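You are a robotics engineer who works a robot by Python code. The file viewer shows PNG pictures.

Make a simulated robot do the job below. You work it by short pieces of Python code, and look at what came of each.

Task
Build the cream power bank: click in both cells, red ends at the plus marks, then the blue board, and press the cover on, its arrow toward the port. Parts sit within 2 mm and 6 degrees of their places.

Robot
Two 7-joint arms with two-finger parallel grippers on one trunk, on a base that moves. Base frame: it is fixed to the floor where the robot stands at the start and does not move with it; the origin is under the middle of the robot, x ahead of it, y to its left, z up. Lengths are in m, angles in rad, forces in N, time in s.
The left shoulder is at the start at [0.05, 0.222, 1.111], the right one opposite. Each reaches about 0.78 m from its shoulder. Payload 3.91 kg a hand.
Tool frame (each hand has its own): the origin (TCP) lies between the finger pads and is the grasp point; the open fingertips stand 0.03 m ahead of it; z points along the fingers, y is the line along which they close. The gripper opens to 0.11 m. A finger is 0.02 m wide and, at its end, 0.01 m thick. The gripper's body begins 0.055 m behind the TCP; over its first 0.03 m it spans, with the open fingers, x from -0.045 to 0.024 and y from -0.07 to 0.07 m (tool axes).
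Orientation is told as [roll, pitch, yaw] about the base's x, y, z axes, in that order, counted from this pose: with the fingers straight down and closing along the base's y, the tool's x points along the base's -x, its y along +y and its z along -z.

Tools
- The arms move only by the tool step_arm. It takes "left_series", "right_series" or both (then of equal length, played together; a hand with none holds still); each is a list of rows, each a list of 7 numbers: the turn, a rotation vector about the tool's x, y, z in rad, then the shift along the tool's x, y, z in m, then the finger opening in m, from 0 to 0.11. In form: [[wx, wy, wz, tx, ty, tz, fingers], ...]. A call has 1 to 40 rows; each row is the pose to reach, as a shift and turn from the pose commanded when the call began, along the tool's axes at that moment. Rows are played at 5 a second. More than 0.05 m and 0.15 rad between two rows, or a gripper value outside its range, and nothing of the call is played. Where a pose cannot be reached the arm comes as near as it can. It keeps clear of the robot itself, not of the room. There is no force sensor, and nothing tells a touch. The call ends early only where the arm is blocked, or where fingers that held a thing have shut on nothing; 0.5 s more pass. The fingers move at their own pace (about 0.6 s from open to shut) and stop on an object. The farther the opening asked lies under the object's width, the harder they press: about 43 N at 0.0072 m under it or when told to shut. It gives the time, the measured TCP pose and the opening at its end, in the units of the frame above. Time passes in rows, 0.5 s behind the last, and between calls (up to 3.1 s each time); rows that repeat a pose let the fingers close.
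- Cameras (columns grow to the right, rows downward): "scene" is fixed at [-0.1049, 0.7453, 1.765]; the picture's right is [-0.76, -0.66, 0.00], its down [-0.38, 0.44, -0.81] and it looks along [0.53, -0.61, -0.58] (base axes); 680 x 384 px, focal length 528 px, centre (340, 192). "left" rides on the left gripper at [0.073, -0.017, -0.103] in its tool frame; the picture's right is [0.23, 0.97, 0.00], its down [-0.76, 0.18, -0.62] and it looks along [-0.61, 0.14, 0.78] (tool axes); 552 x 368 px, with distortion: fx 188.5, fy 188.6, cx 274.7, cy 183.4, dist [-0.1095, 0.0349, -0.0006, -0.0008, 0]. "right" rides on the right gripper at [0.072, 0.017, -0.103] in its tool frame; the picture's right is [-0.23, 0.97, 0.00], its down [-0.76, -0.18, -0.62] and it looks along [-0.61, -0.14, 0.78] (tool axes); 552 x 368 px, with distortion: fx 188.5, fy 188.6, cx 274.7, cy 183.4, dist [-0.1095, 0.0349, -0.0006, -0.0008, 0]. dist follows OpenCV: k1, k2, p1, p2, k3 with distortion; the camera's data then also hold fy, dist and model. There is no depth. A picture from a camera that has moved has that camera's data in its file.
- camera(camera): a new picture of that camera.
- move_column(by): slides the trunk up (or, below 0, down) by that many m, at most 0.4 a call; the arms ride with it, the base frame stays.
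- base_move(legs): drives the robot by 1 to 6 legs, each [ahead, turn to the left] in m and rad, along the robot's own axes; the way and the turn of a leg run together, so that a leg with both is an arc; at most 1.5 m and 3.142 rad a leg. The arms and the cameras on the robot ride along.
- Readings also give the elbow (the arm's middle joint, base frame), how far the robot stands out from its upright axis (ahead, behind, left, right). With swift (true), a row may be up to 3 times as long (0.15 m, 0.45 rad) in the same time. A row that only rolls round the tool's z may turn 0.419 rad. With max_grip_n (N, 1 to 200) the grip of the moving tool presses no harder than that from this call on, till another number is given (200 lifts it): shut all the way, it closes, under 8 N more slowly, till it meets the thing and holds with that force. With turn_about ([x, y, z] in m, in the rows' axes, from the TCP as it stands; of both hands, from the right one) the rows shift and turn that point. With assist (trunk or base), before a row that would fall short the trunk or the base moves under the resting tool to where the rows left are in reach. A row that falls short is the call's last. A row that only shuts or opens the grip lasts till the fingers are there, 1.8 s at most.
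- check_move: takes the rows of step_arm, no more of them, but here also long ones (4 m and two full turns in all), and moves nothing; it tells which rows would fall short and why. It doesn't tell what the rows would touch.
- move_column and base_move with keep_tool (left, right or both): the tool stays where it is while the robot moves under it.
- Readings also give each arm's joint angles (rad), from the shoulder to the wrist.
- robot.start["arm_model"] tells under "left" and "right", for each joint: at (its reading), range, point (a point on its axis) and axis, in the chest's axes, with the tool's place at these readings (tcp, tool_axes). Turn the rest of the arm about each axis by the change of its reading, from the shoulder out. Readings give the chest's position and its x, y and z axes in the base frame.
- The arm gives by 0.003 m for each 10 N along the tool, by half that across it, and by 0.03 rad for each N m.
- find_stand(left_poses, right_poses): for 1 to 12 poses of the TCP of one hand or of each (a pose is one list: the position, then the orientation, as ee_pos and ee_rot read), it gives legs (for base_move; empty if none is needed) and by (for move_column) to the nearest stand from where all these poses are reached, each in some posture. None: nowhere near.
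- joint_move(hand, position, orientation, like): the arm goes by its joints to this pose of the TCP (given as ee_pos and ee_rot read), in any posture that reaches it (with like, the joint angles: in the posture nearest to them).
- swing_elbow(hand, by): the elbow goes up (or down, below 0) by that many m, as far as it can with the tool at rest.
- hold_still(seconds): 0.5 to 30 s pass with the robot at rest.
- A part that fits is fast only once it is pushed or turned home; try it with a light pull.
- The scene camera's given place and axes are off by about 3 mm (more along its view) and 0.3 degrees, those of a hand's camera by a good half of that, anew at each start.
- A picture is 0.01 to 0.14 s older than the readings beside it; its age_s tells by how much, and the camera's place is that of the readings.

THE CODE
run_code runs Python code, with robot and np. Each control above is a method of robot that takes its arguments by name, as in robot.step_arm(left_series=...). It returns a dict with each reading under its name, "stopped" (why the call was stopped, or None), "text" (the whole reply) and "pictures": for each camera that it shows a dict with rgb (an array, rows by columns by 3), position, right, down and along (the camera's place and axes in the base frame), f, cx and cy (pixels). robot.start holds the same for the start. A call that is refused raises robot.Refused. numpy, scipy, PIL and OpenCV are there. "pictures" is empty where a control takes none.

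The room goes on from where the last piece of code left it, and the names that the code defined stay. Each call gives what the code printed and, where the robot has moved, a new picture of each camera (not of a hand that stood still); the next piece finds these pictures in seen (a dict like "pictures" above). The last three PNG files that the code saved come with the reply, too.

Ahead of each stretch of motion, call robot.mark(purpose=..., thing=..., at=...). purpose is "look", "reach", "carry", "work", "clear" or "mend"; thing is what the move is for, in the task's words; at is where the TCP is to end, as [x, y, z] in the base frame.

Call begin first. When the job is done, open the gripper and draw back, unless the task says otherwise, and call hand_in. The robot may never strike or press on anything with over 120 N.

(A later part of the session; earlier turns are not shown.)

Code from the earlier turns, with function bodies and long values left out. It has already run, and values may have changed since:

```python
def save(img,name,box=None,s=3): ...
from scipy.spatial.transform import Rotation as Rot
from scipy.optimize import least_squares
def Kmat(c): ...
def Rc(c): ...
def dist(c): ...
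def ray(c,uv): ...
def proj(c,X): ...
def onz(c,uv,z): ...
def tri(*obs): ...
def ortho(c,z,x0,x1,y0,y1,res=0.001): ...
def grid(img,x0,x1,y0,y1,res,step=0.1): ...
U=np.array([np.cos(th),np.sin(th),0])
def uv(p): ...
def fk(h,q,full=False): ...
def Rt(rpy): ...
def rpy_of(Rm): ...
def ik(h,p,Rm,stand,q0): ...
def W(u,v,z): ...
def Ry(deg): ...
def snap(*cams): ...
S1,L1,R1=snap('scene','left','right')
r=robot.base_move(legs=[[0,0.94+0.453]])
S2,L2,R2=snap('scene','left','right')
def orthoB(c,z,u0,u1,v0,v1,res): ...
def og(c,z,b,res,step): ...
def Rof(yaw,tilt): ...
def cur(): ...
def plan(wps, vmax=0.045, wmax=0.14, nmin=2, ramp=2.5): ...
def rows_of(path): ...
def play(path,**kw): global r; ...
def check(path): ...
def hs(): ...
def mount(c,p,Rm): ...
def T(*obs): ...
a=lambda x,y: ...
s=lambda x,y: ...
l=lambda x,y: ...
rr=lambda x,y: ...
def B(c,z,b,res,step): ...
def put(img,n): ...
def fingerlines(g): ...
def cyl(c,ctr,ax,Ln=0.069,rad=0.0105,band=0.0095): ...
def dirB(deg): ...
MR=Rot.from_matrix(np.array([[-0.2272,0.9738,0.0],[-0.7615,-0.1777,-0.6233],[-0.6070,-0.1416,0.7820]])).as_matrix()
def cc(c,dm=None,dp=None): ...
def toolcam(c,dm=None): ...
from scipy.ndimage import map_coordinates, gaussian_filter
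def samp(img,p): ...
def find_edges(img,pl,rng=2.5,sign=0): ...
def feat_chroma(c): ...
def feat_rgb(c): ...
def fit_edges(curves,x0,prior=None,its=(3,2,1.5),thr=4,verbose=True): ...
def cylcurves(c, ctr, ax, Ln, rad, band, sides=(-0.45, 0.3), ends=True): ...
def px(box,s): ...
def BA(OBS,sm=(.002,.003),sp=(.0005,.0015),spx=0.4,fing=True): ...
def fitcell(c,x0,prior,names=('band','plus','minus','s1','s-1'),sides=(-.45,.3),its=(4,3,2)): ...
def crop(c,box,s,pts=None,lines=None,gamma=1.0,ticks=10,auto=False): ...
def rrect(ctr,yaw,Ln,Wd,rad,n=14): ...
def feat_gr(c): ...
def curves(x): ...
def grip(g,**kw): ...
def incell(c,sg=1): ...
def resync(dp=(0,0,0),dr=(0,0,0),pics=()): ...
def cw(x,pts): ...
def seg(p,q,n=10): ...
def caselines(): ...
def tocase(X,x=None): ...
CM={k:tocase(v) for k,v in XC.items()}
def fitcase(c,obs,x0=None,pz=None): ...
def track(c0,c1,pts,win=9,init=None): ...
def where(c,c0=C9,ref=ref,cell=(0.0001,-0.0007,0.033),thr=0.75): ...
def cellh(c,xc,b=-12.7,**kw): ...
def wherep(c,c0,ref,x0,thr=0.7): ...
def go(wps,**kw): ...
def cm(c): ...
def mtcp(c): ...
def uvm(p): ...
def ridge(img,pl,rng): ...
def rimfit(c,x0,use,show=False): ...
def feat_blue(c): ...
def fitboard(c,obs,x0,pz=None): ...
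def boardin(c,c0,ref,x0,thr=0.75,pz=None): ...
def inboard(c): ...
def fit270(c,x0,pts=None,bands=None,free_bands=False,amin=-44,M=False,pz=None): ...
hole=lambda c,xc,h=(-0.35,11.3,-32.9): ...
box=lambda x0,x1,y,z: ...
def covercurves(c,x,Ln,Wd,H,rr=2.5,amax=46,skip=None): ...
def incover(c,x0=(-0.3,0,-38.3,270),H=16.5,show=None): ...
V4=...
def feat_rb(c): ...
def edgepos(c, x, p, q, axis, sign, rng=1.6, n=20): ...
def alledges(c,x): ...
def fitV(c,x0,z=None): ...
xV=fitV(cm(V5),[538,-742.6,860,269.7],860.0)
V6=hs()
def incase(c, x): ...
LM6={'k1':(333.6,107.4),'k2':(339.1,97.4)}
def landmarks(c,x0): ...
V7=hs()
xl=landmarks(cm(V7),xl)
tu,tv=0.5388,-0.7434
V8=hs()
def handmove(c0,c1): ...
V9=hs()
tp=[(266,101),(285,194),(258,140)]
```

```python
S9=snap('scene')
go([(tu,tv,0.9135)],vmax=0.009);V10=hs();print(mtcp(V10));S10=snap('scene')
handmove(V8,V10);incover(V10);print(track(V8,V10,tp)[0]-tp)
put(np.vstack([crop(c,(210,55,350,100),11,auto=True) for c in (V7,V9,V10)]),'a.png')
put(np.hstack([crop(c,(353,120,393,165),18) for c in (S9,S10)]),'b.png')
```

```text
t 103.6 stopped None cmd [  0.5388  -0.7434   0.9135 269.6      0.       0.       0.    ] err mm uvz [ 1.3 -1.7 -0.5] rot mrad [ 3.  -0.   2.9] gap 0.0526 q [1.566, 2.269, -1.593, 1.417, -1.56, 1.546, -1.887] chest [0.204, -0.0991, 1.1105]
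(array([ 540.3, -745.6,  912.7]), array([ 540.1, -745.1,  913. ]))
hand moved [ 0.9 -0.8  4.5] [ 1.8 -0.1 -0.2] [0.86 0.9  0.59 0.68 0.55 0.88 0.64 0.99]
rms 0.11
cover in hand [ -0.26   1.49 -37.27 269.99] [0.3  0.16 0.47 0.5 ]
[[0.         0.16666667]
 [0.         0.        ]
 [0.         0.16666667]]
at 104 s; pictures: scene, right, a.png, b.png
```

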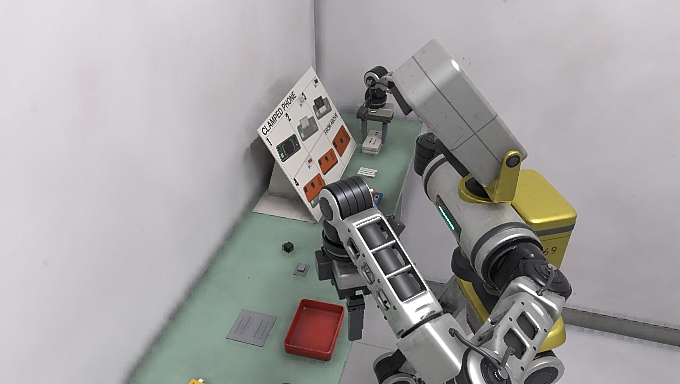

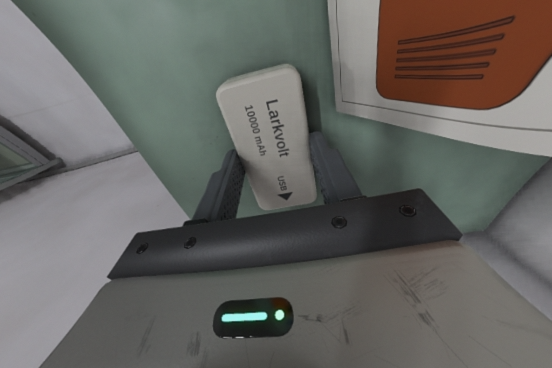

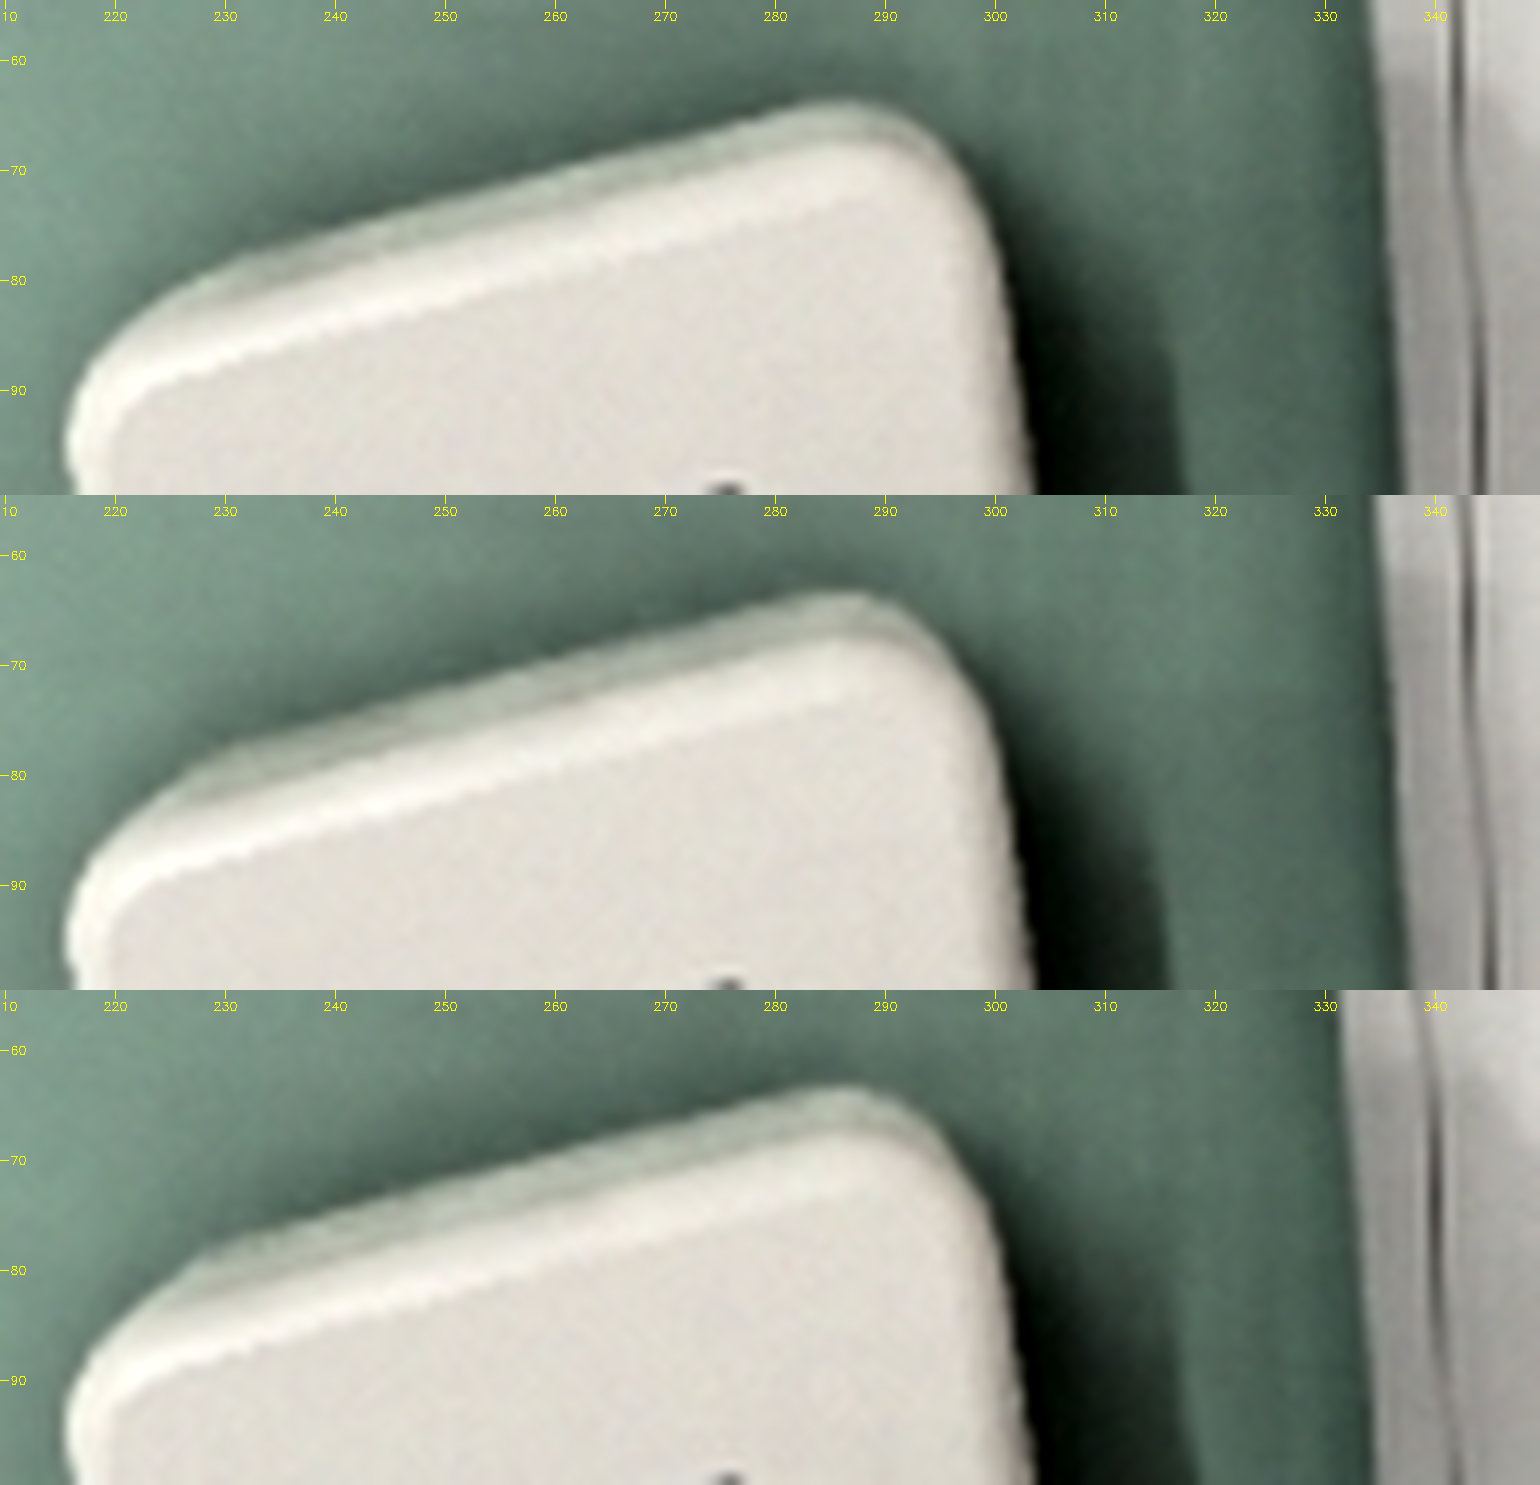

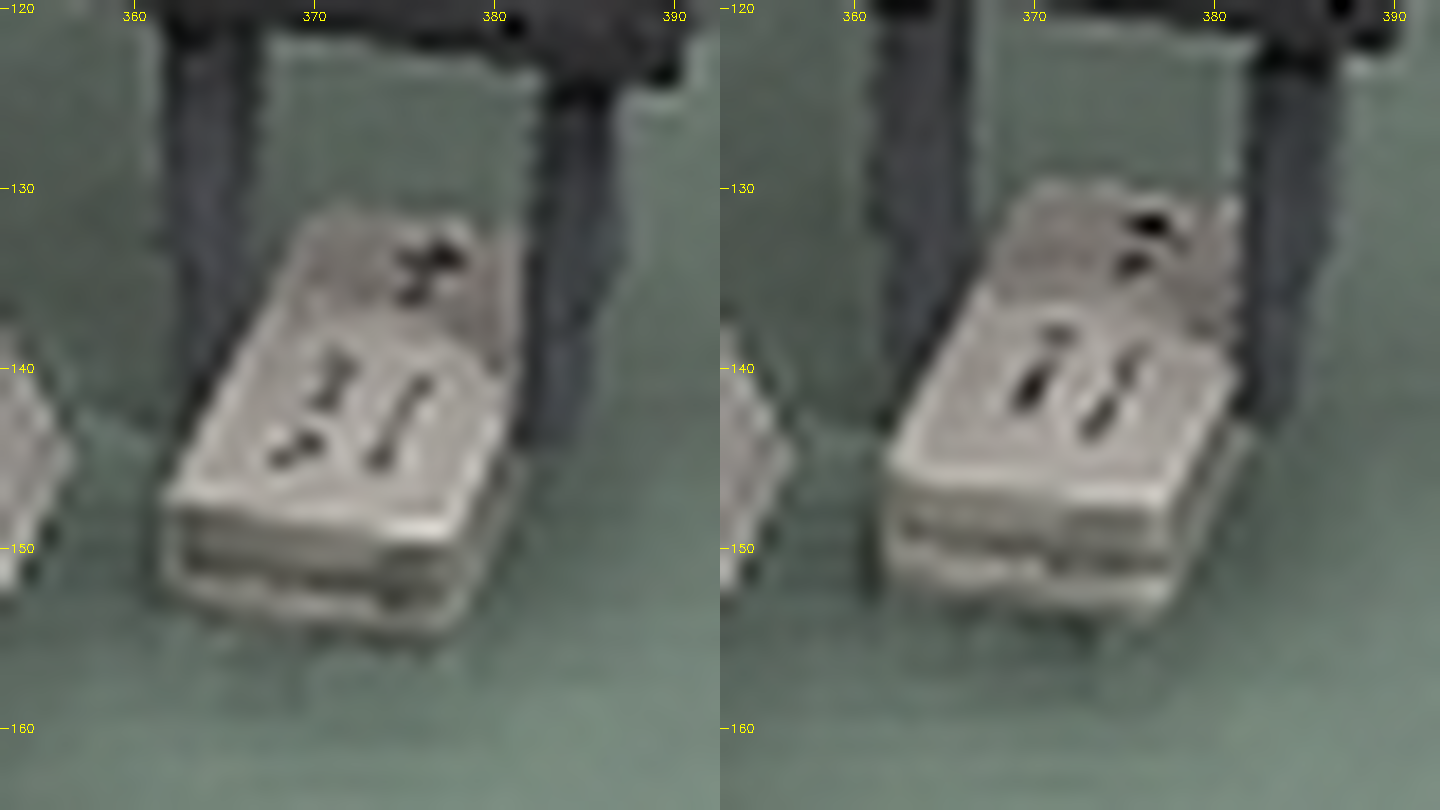

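```python
play(np.array([[tu,tv,z,269.6,g,0,0] for z,g in ((0.9105,0),(0.9075,0))]))
robot.mark(purpose='clear',thing='cover',at=list(W(0.52,-0.63,0.95)))
grip(0.075)
assert r['right_finger_gap']>0.07
go([(tu,tv+0.002,0.93,269.6,0.085),(0.525,-0.645,0.94,269.6,0.09)],vmax=0.03);V11=hs();print(mtcp(V11));S11=snap('scene')
put(crop(V11,(235,140,335,215),15,auto=True),'a.png')
put(np.hstack([crop(c,(353,120,393,165),18) for c in (S11,)]+[crop(S1,(222,247,262,292),18)]),'b.png')
```

```text
t 104.3 stopped None cmd [  0.5388  -0.7434   0.9075 269.6      0.       0.       0.    ] err mm uvz [ 1.2 -0.9  0.3] rot mrad [-0.  -2.   3.9] gap 0.0526 q [1.571, 2.269, -1.611, 1.419, -1.564, 1.529, -1.885] chest [0.2037, -0.0989, 1.1106]
t 104.9 stopped None cmd [  0.5388  -0.7434   0.9075 269.6      0.075    0.       0.    ] err mm uvz [ 0.1 -1.3  0.4] rot mrad [-0.  -2.   3.9] gap 0.0747 q [1.569, 2.272, -1.609, 1.426, -1.564, 1.529, -1.881] chest [0.2038, -0.099, 1.1106]
t 106.6 stopped None cmd [  0.525  -0.645   0.94  269.6     0.09    0.      0.   ] err mm uvz [ 0.2 -1.9  0.6] rot mrad [-2.  -4.   3.9] gap 0.0884 q [1.555, 2.391, -1.504, 1.871, -1.545, 1.618, -1.553] chest [0.2048, -0.0979, 1.1106]
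(array([ 525.2, -646.6,  939.5]), array([ 525.2, -646.9,  940.6]))
at 107 s; pictures: scene, right, a.png, b.png
```

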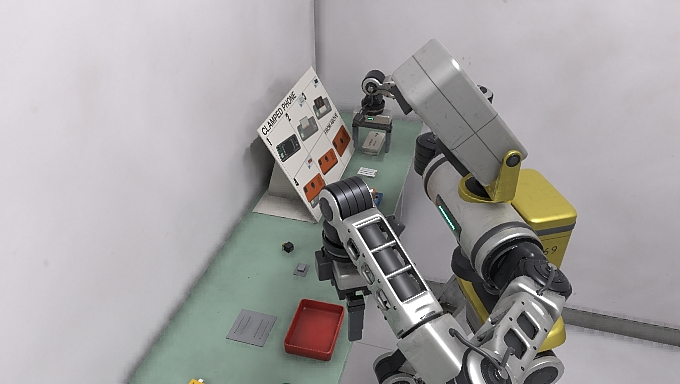

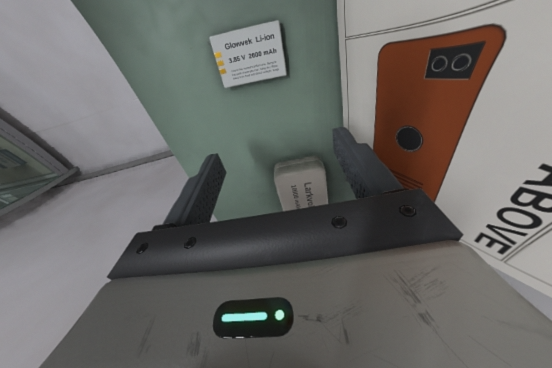

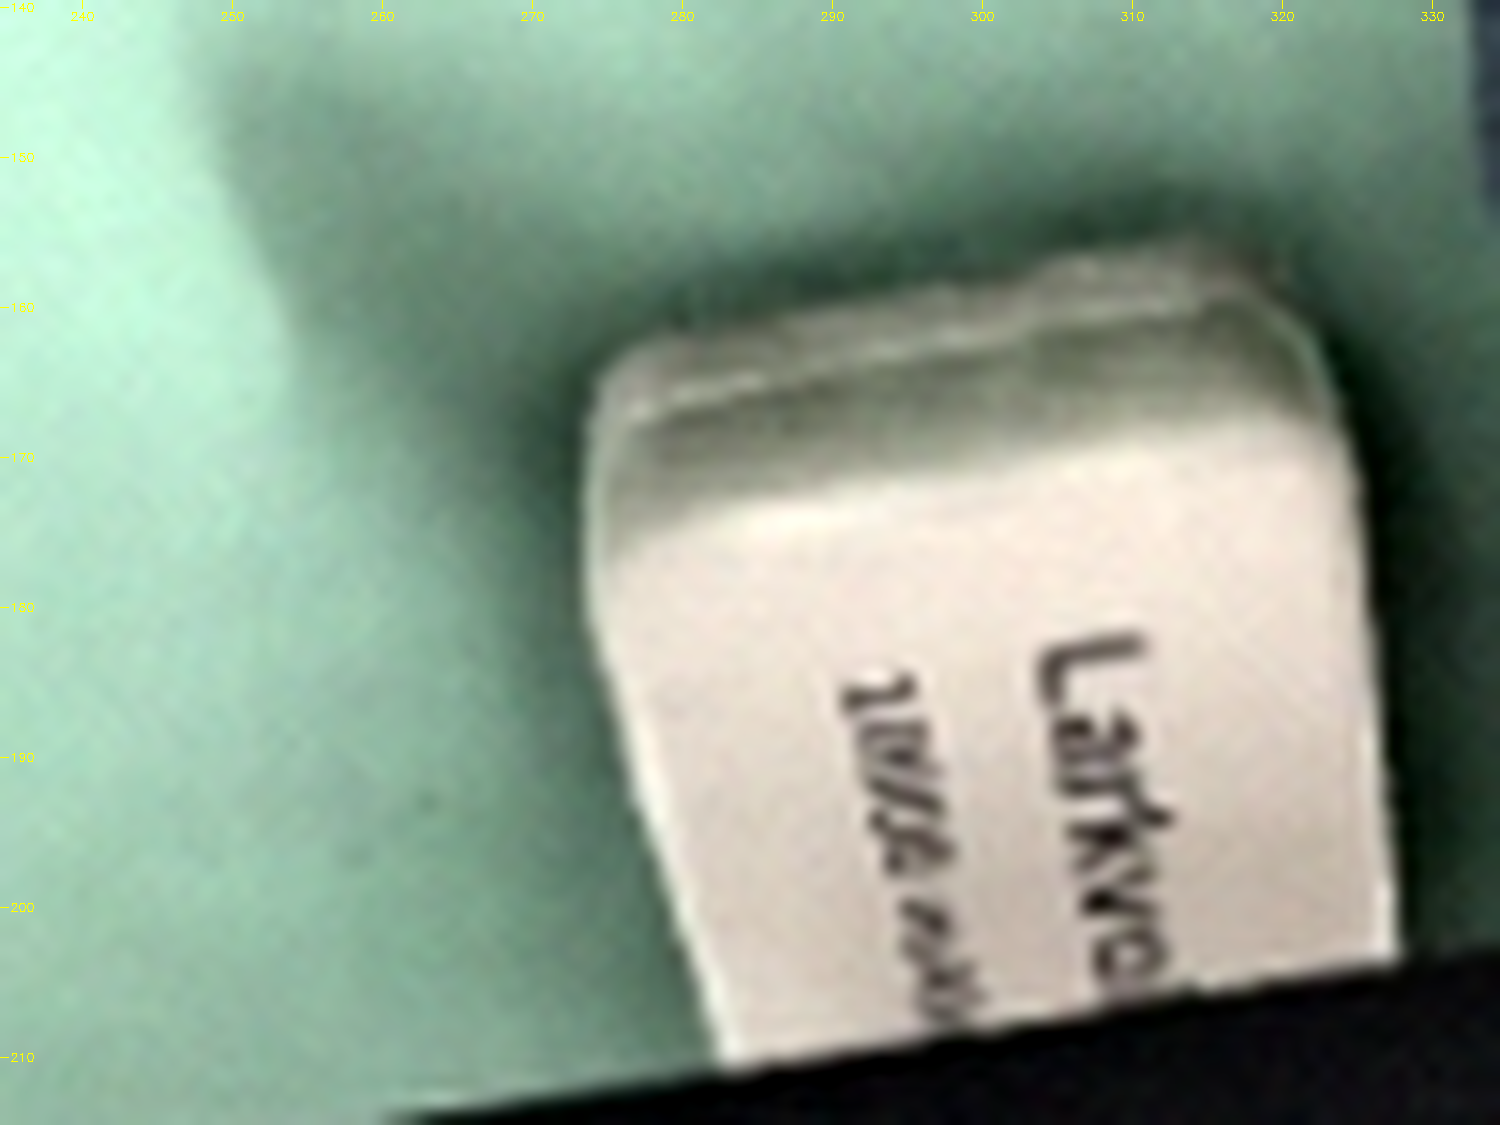

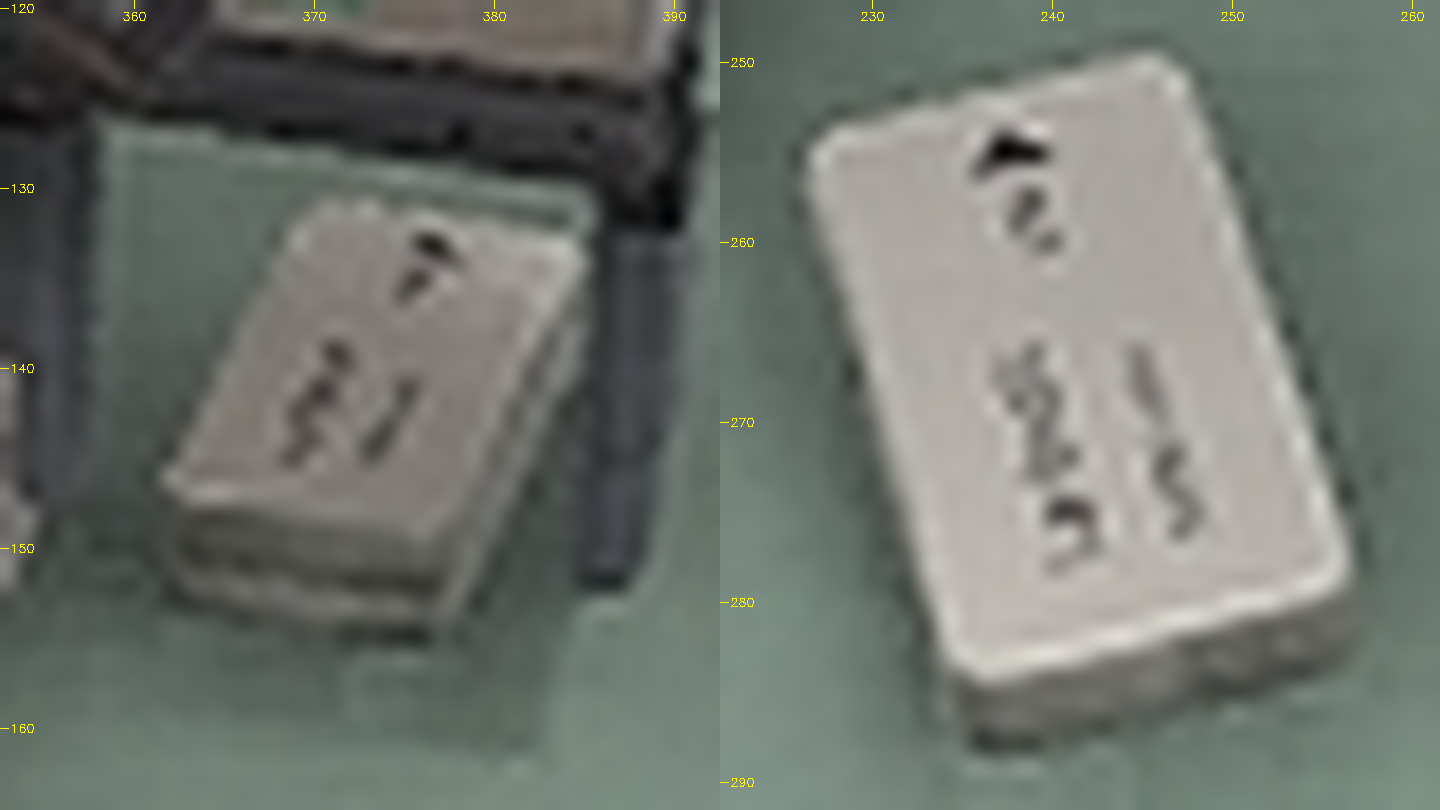

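```python
c=cm(V11)
# pose of the cover from its print, known from the in-hand view
d=dict(V4);d['cp']=np.zeros(3);d['cR']=Ry(270);d=cc(d);xin=np.array([-0.28,0.55,-37.8,270.05])
gv=px((205,55),6);g11=px((235,140),15)
A_={'L':gv(1153-780,288),'Lt':gv(1213-780,272),'one':gv(1067-780,306)};B_={'L':g11(1050,658),'Lt':g11(1140,645),'one':g11(908,685)}
for k,p in A_.items():
    q=tocase(onz(d,p,(-37.8+16.5)*1e-3),xin);print(k,q.round(1),[uvm(onz(c,B_[k],z)).tolist() for z in (0.8865,)])
Lq=tocase(onz(d,A_['L'],(-37.8+16.5)*1e-3),xin);Lw=onz(c,B_['L'],0.8865)
xf=np.r_[uvm(Lw-dirB(269.8)*Lq[0]*1e-3-dirB(359.8)*Lq[1]*1e-3)[:2],886.5,269.8];print(xf)
img=V11['rgb'].astype(float)
for h in np.arange(8,-36,-1.0):
    p=proj(c,cw(xf,seg([-56.75,-17,h],[-56.75,17,h],60)));v_=[map_coordinates(img[...,k],p[:,::-1].T,order=3).mean() for k in range(3)];print(h,np.round(v_,1))
Lf=snap('left')
put(np.vstack([np.hstack([L2['rgb'],Lf['rgb']])]),'a.png')
put(np.hstack([crop(c_,(180,60,440,384),3,ticks=0) for c_ in (S2,S11)]),'b.png')
```

```text
L [-39.7   4.   16.5] [[543.9, -702.7, 886.5]]
Lt [-39.8  10.6  16.5] [[550.3, -703.0, 886.5]]
one [-40.   -5.4  16.5] [[533.6, -702.8, 886.5]]
[ 539.7 -742.3  886.5  269.8]
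8.0 [120.5 116.3 111.6]
7.0 [120.7 116.7 111.9]
6.0 [120.7 116.8 112.1]
5.0 [120.1 116.5 111.7]
4.0 [120.1 116.7 111.7]
3.0 [120.8 117.8 112.7]
2.0 [120.7 118.3 113. ]
1.0 [118.  116.3 110.8]
0.0 [112.9 111.7 106. ]
-1.0 [106.4 105.8  99.9]
-2.0 [99.5 99.4 93.5]
-3.0 [93.9 94.3 88.3]
-4.0 [90.4 91.3 85.1]
-5.0 [87.9 89.1 82.9]
-6.0 [85.1 86.6 80.4]
-7.0 [82.4 84.1 77.9]
-8.0 [80.2 82.2 75.9]
-9.0 [78.3 80.5 74.2]
-10.0 [76.5 78.9 72.7]
-11.0 [74.7 77.2 71.1]
-12.0 [73.  75.5 69.4]
-13.0 [71.8 74.3 68.2]
-14.0 [73.2 75.6 69.5]
-15.0 [78.2 80.5 74.4]
-16.0 [83.9 86.  80. ]
-17.0 [86.  87.9 82.1]
-18.0 [84.  85.6 80.2]
-19.0 [81.1 82.5 77.3]
-20.0 [79.2 80.6 75.4]
-21.0 [77.9 79.5 74.4]
-22.0 [75.9 77.8 72.8]
-23.0 [72.2 74.9 69.9]
-24.0 [66.8 70.7 65.6]
-25.0 [61.  66.2 61.1]
-26.0 [56.5 63.  57.8]
-27.0 [54.4 61.9 56.6]
-28.0 [54.1 62.2 57. ]
-29.0 [54.6 63.2 57.8]
-30.0 [55.4 64.2 58.7]
-31.0 [56.6 65.5 60. ]
-32.0 [58.3 67.5 61.9]
-33.0 [60.5 69.9 64.2]
-34.0 [62.6 72.3 66.5]
-35.0 [64.5 74.5 68.6]
at 107 s; pictures: a.png, b.png
```

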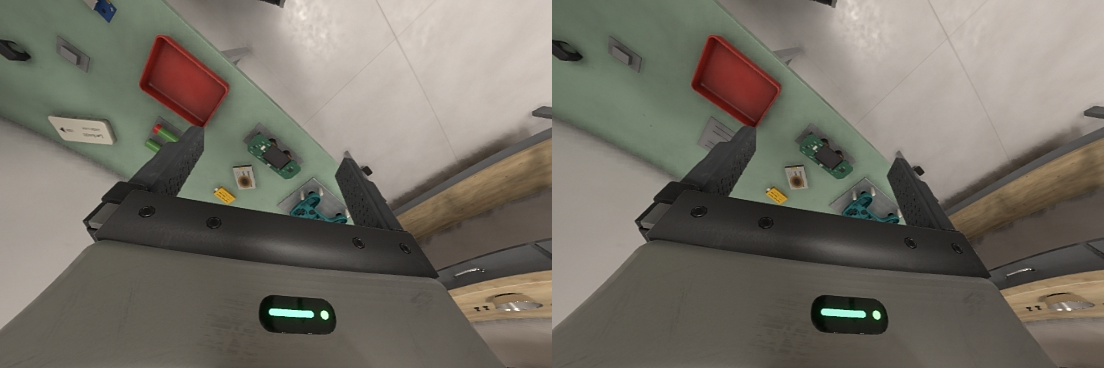

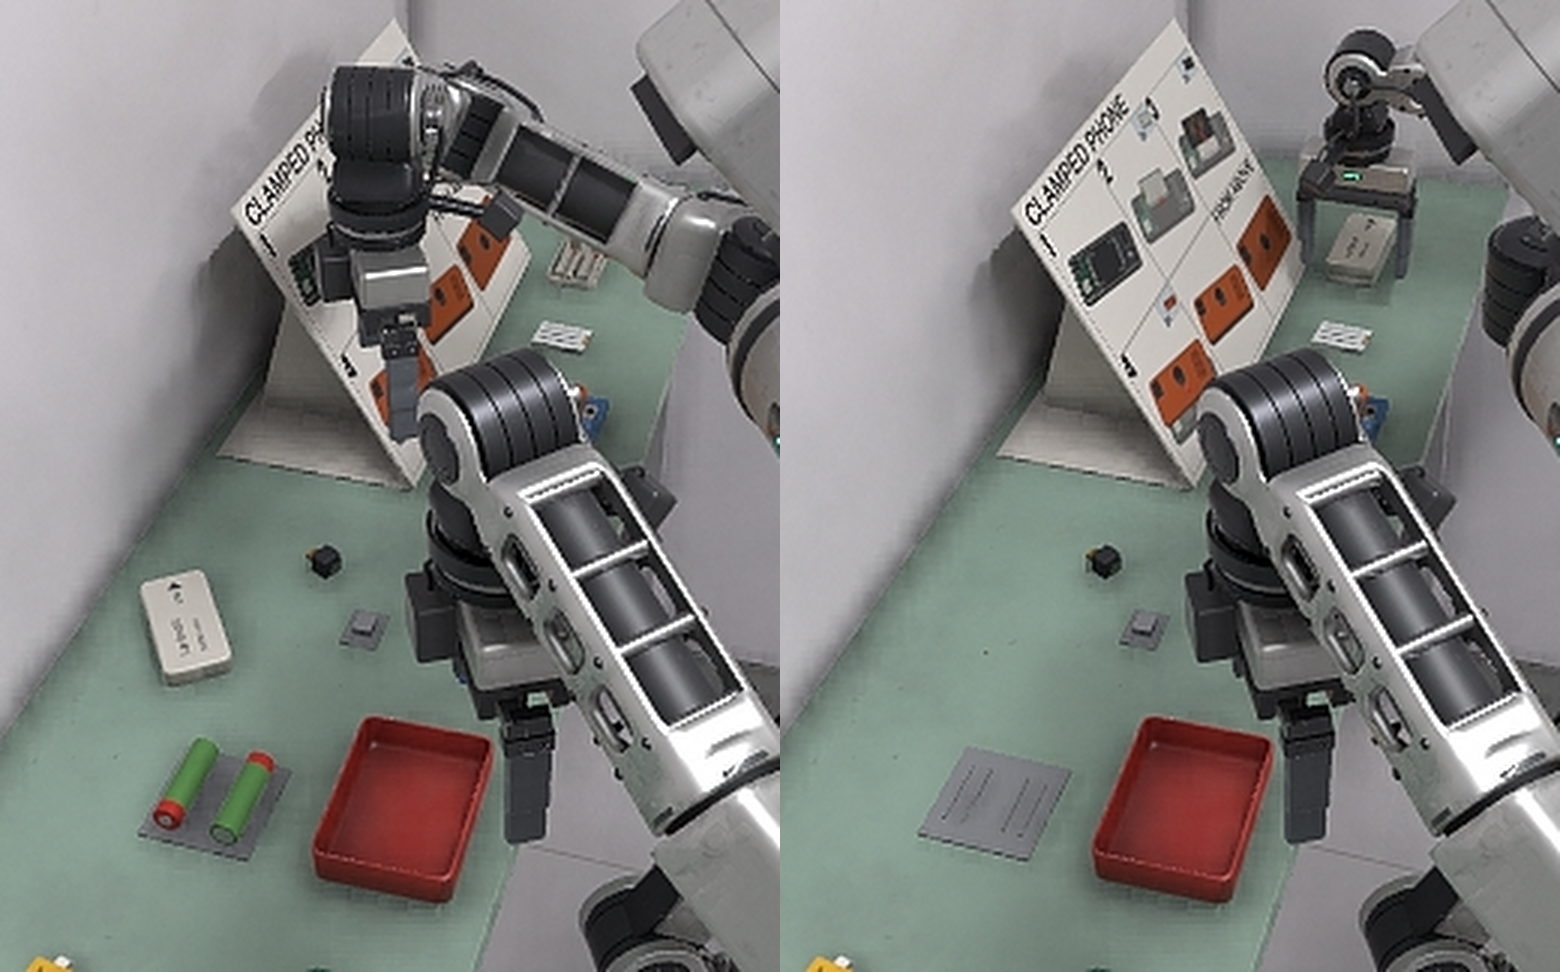

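```python
robot.mark(purpose='clear',thing='cover',at=list(W(0.52,-0.61,1.0)))
r=go([(0.52,-0.61,1.0)])
print(hs())
```

```text
t 107.8 stopped None cmd [  0.52  -0.61   1.   269.6    0.09   0.     0.  ] err mm uvz [-0.7 -0.5  1.7] rot mrad [-0.  -4.   3.9] gap 0.0884 q [1.51, 2.384, -1.279, 1.97, -1.431, 1.778, -1.429] chest [0.2038, -0.0993, 1.1103]
{'position': array([ 0.7081, -0.2736,  1.1043]), 'right': array([0.9828, 0.1848, 0.0022]), 'down': array([ 0.1432, -0.7692,  0.6228]), 'along': array([ 0.1167, -0.6119, -0.7823]), 'f': 188.5, 'cx': 274.7, 'cy': 183.4, 'fy': 188.6, 'dist': array([-0.1095,  0.0349, -0.0006, -0.0008,  0.    ]), 'model': 'radial', 'age_s': 0.109, 'rgb': array([[[149, 147, 154],
        [150, 148, 154],
        [148, 148, 152],
        ...,
        [111, 108, 104],
        [ 90,  86,  83],
        [131, 128, 124]],

       [[148, 147, 153],
        [150, 149, 154],
        [149, 148, 154],
        ...,
        [100,  97,  93],
        [117, 114, 110],
        [152, 149, 146]],

       [[150, 149, 155],
        [150, 149, 155],
        [149, 148, 155],
        ...,
        [110, 107, 103],
        [146, 143, 140],
        [165, 161, 159]],

       ...,

       [[144, 142, 146],
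        [145, 142, 146],
        [144, 140, 144],
        ...,
        [115, 113, 111],
        [114, 113, 111],
        [114, 113, 110]],

       [[144, 142, 146],
        [144, 141, 146],
        [145, 142, 146],
        ...,
        [115, 114, 111],
        [115, 115, 112],
        [114, 114, 111]],

       [[144, 142, 147],
        [145, 142, 146],
        [145, 142, 146],
        ...,
        [114, 113, 110],
        [114, 114, 111],
        [114, 114, 111]]], shape=(368, 552, 3), dtype=uint8), 'name': 'right', 'r': {'stopped': None, 'text': 'taken', 'taken': ''}, 'cmd': array([  0.52,  -0.61,   1.  , 269.6 ,   0.09,   0.  ,   0.  ]), 'cp': array([ 0.72315299, -0.34575967,  1.        ]), 'cR': array([[-0.40034903,  0.91636273,  0.        ],
       [ 0.91636273,  0.40034903,  0.        ],
       [ 0.        ,  0.        , -1.        ]]), 'mp': array([ 0.7227, -0.3465,  1.0017]), 'mR': array([[-0.40391853,  0.91478764,  0.00365917],
       [ 0.91479496,  0.4039153 ,  0.00161567],
       [ 0.        ,  0.00399999, -0.999992  ]]), 'gap': 0.0884}
at 108 s; pictures: scene, right
```

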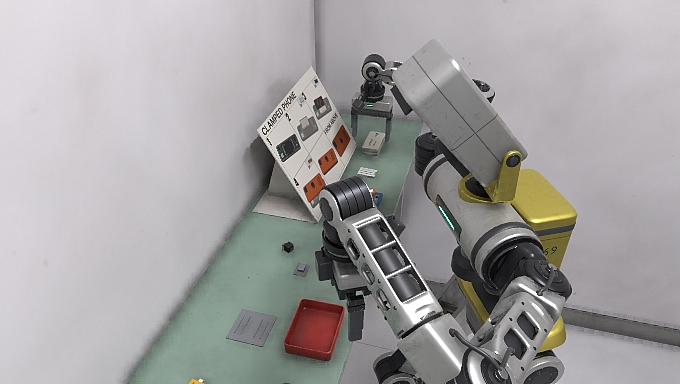

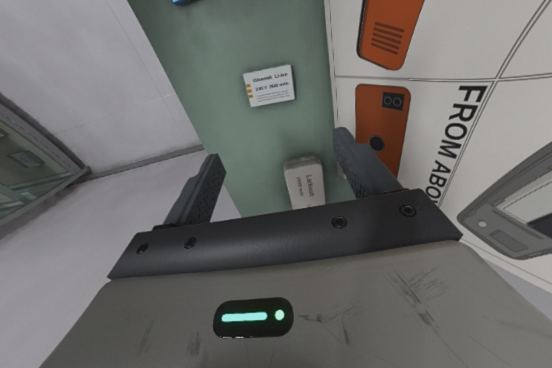

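Request:
hand_in()

```text
Handed in.
```

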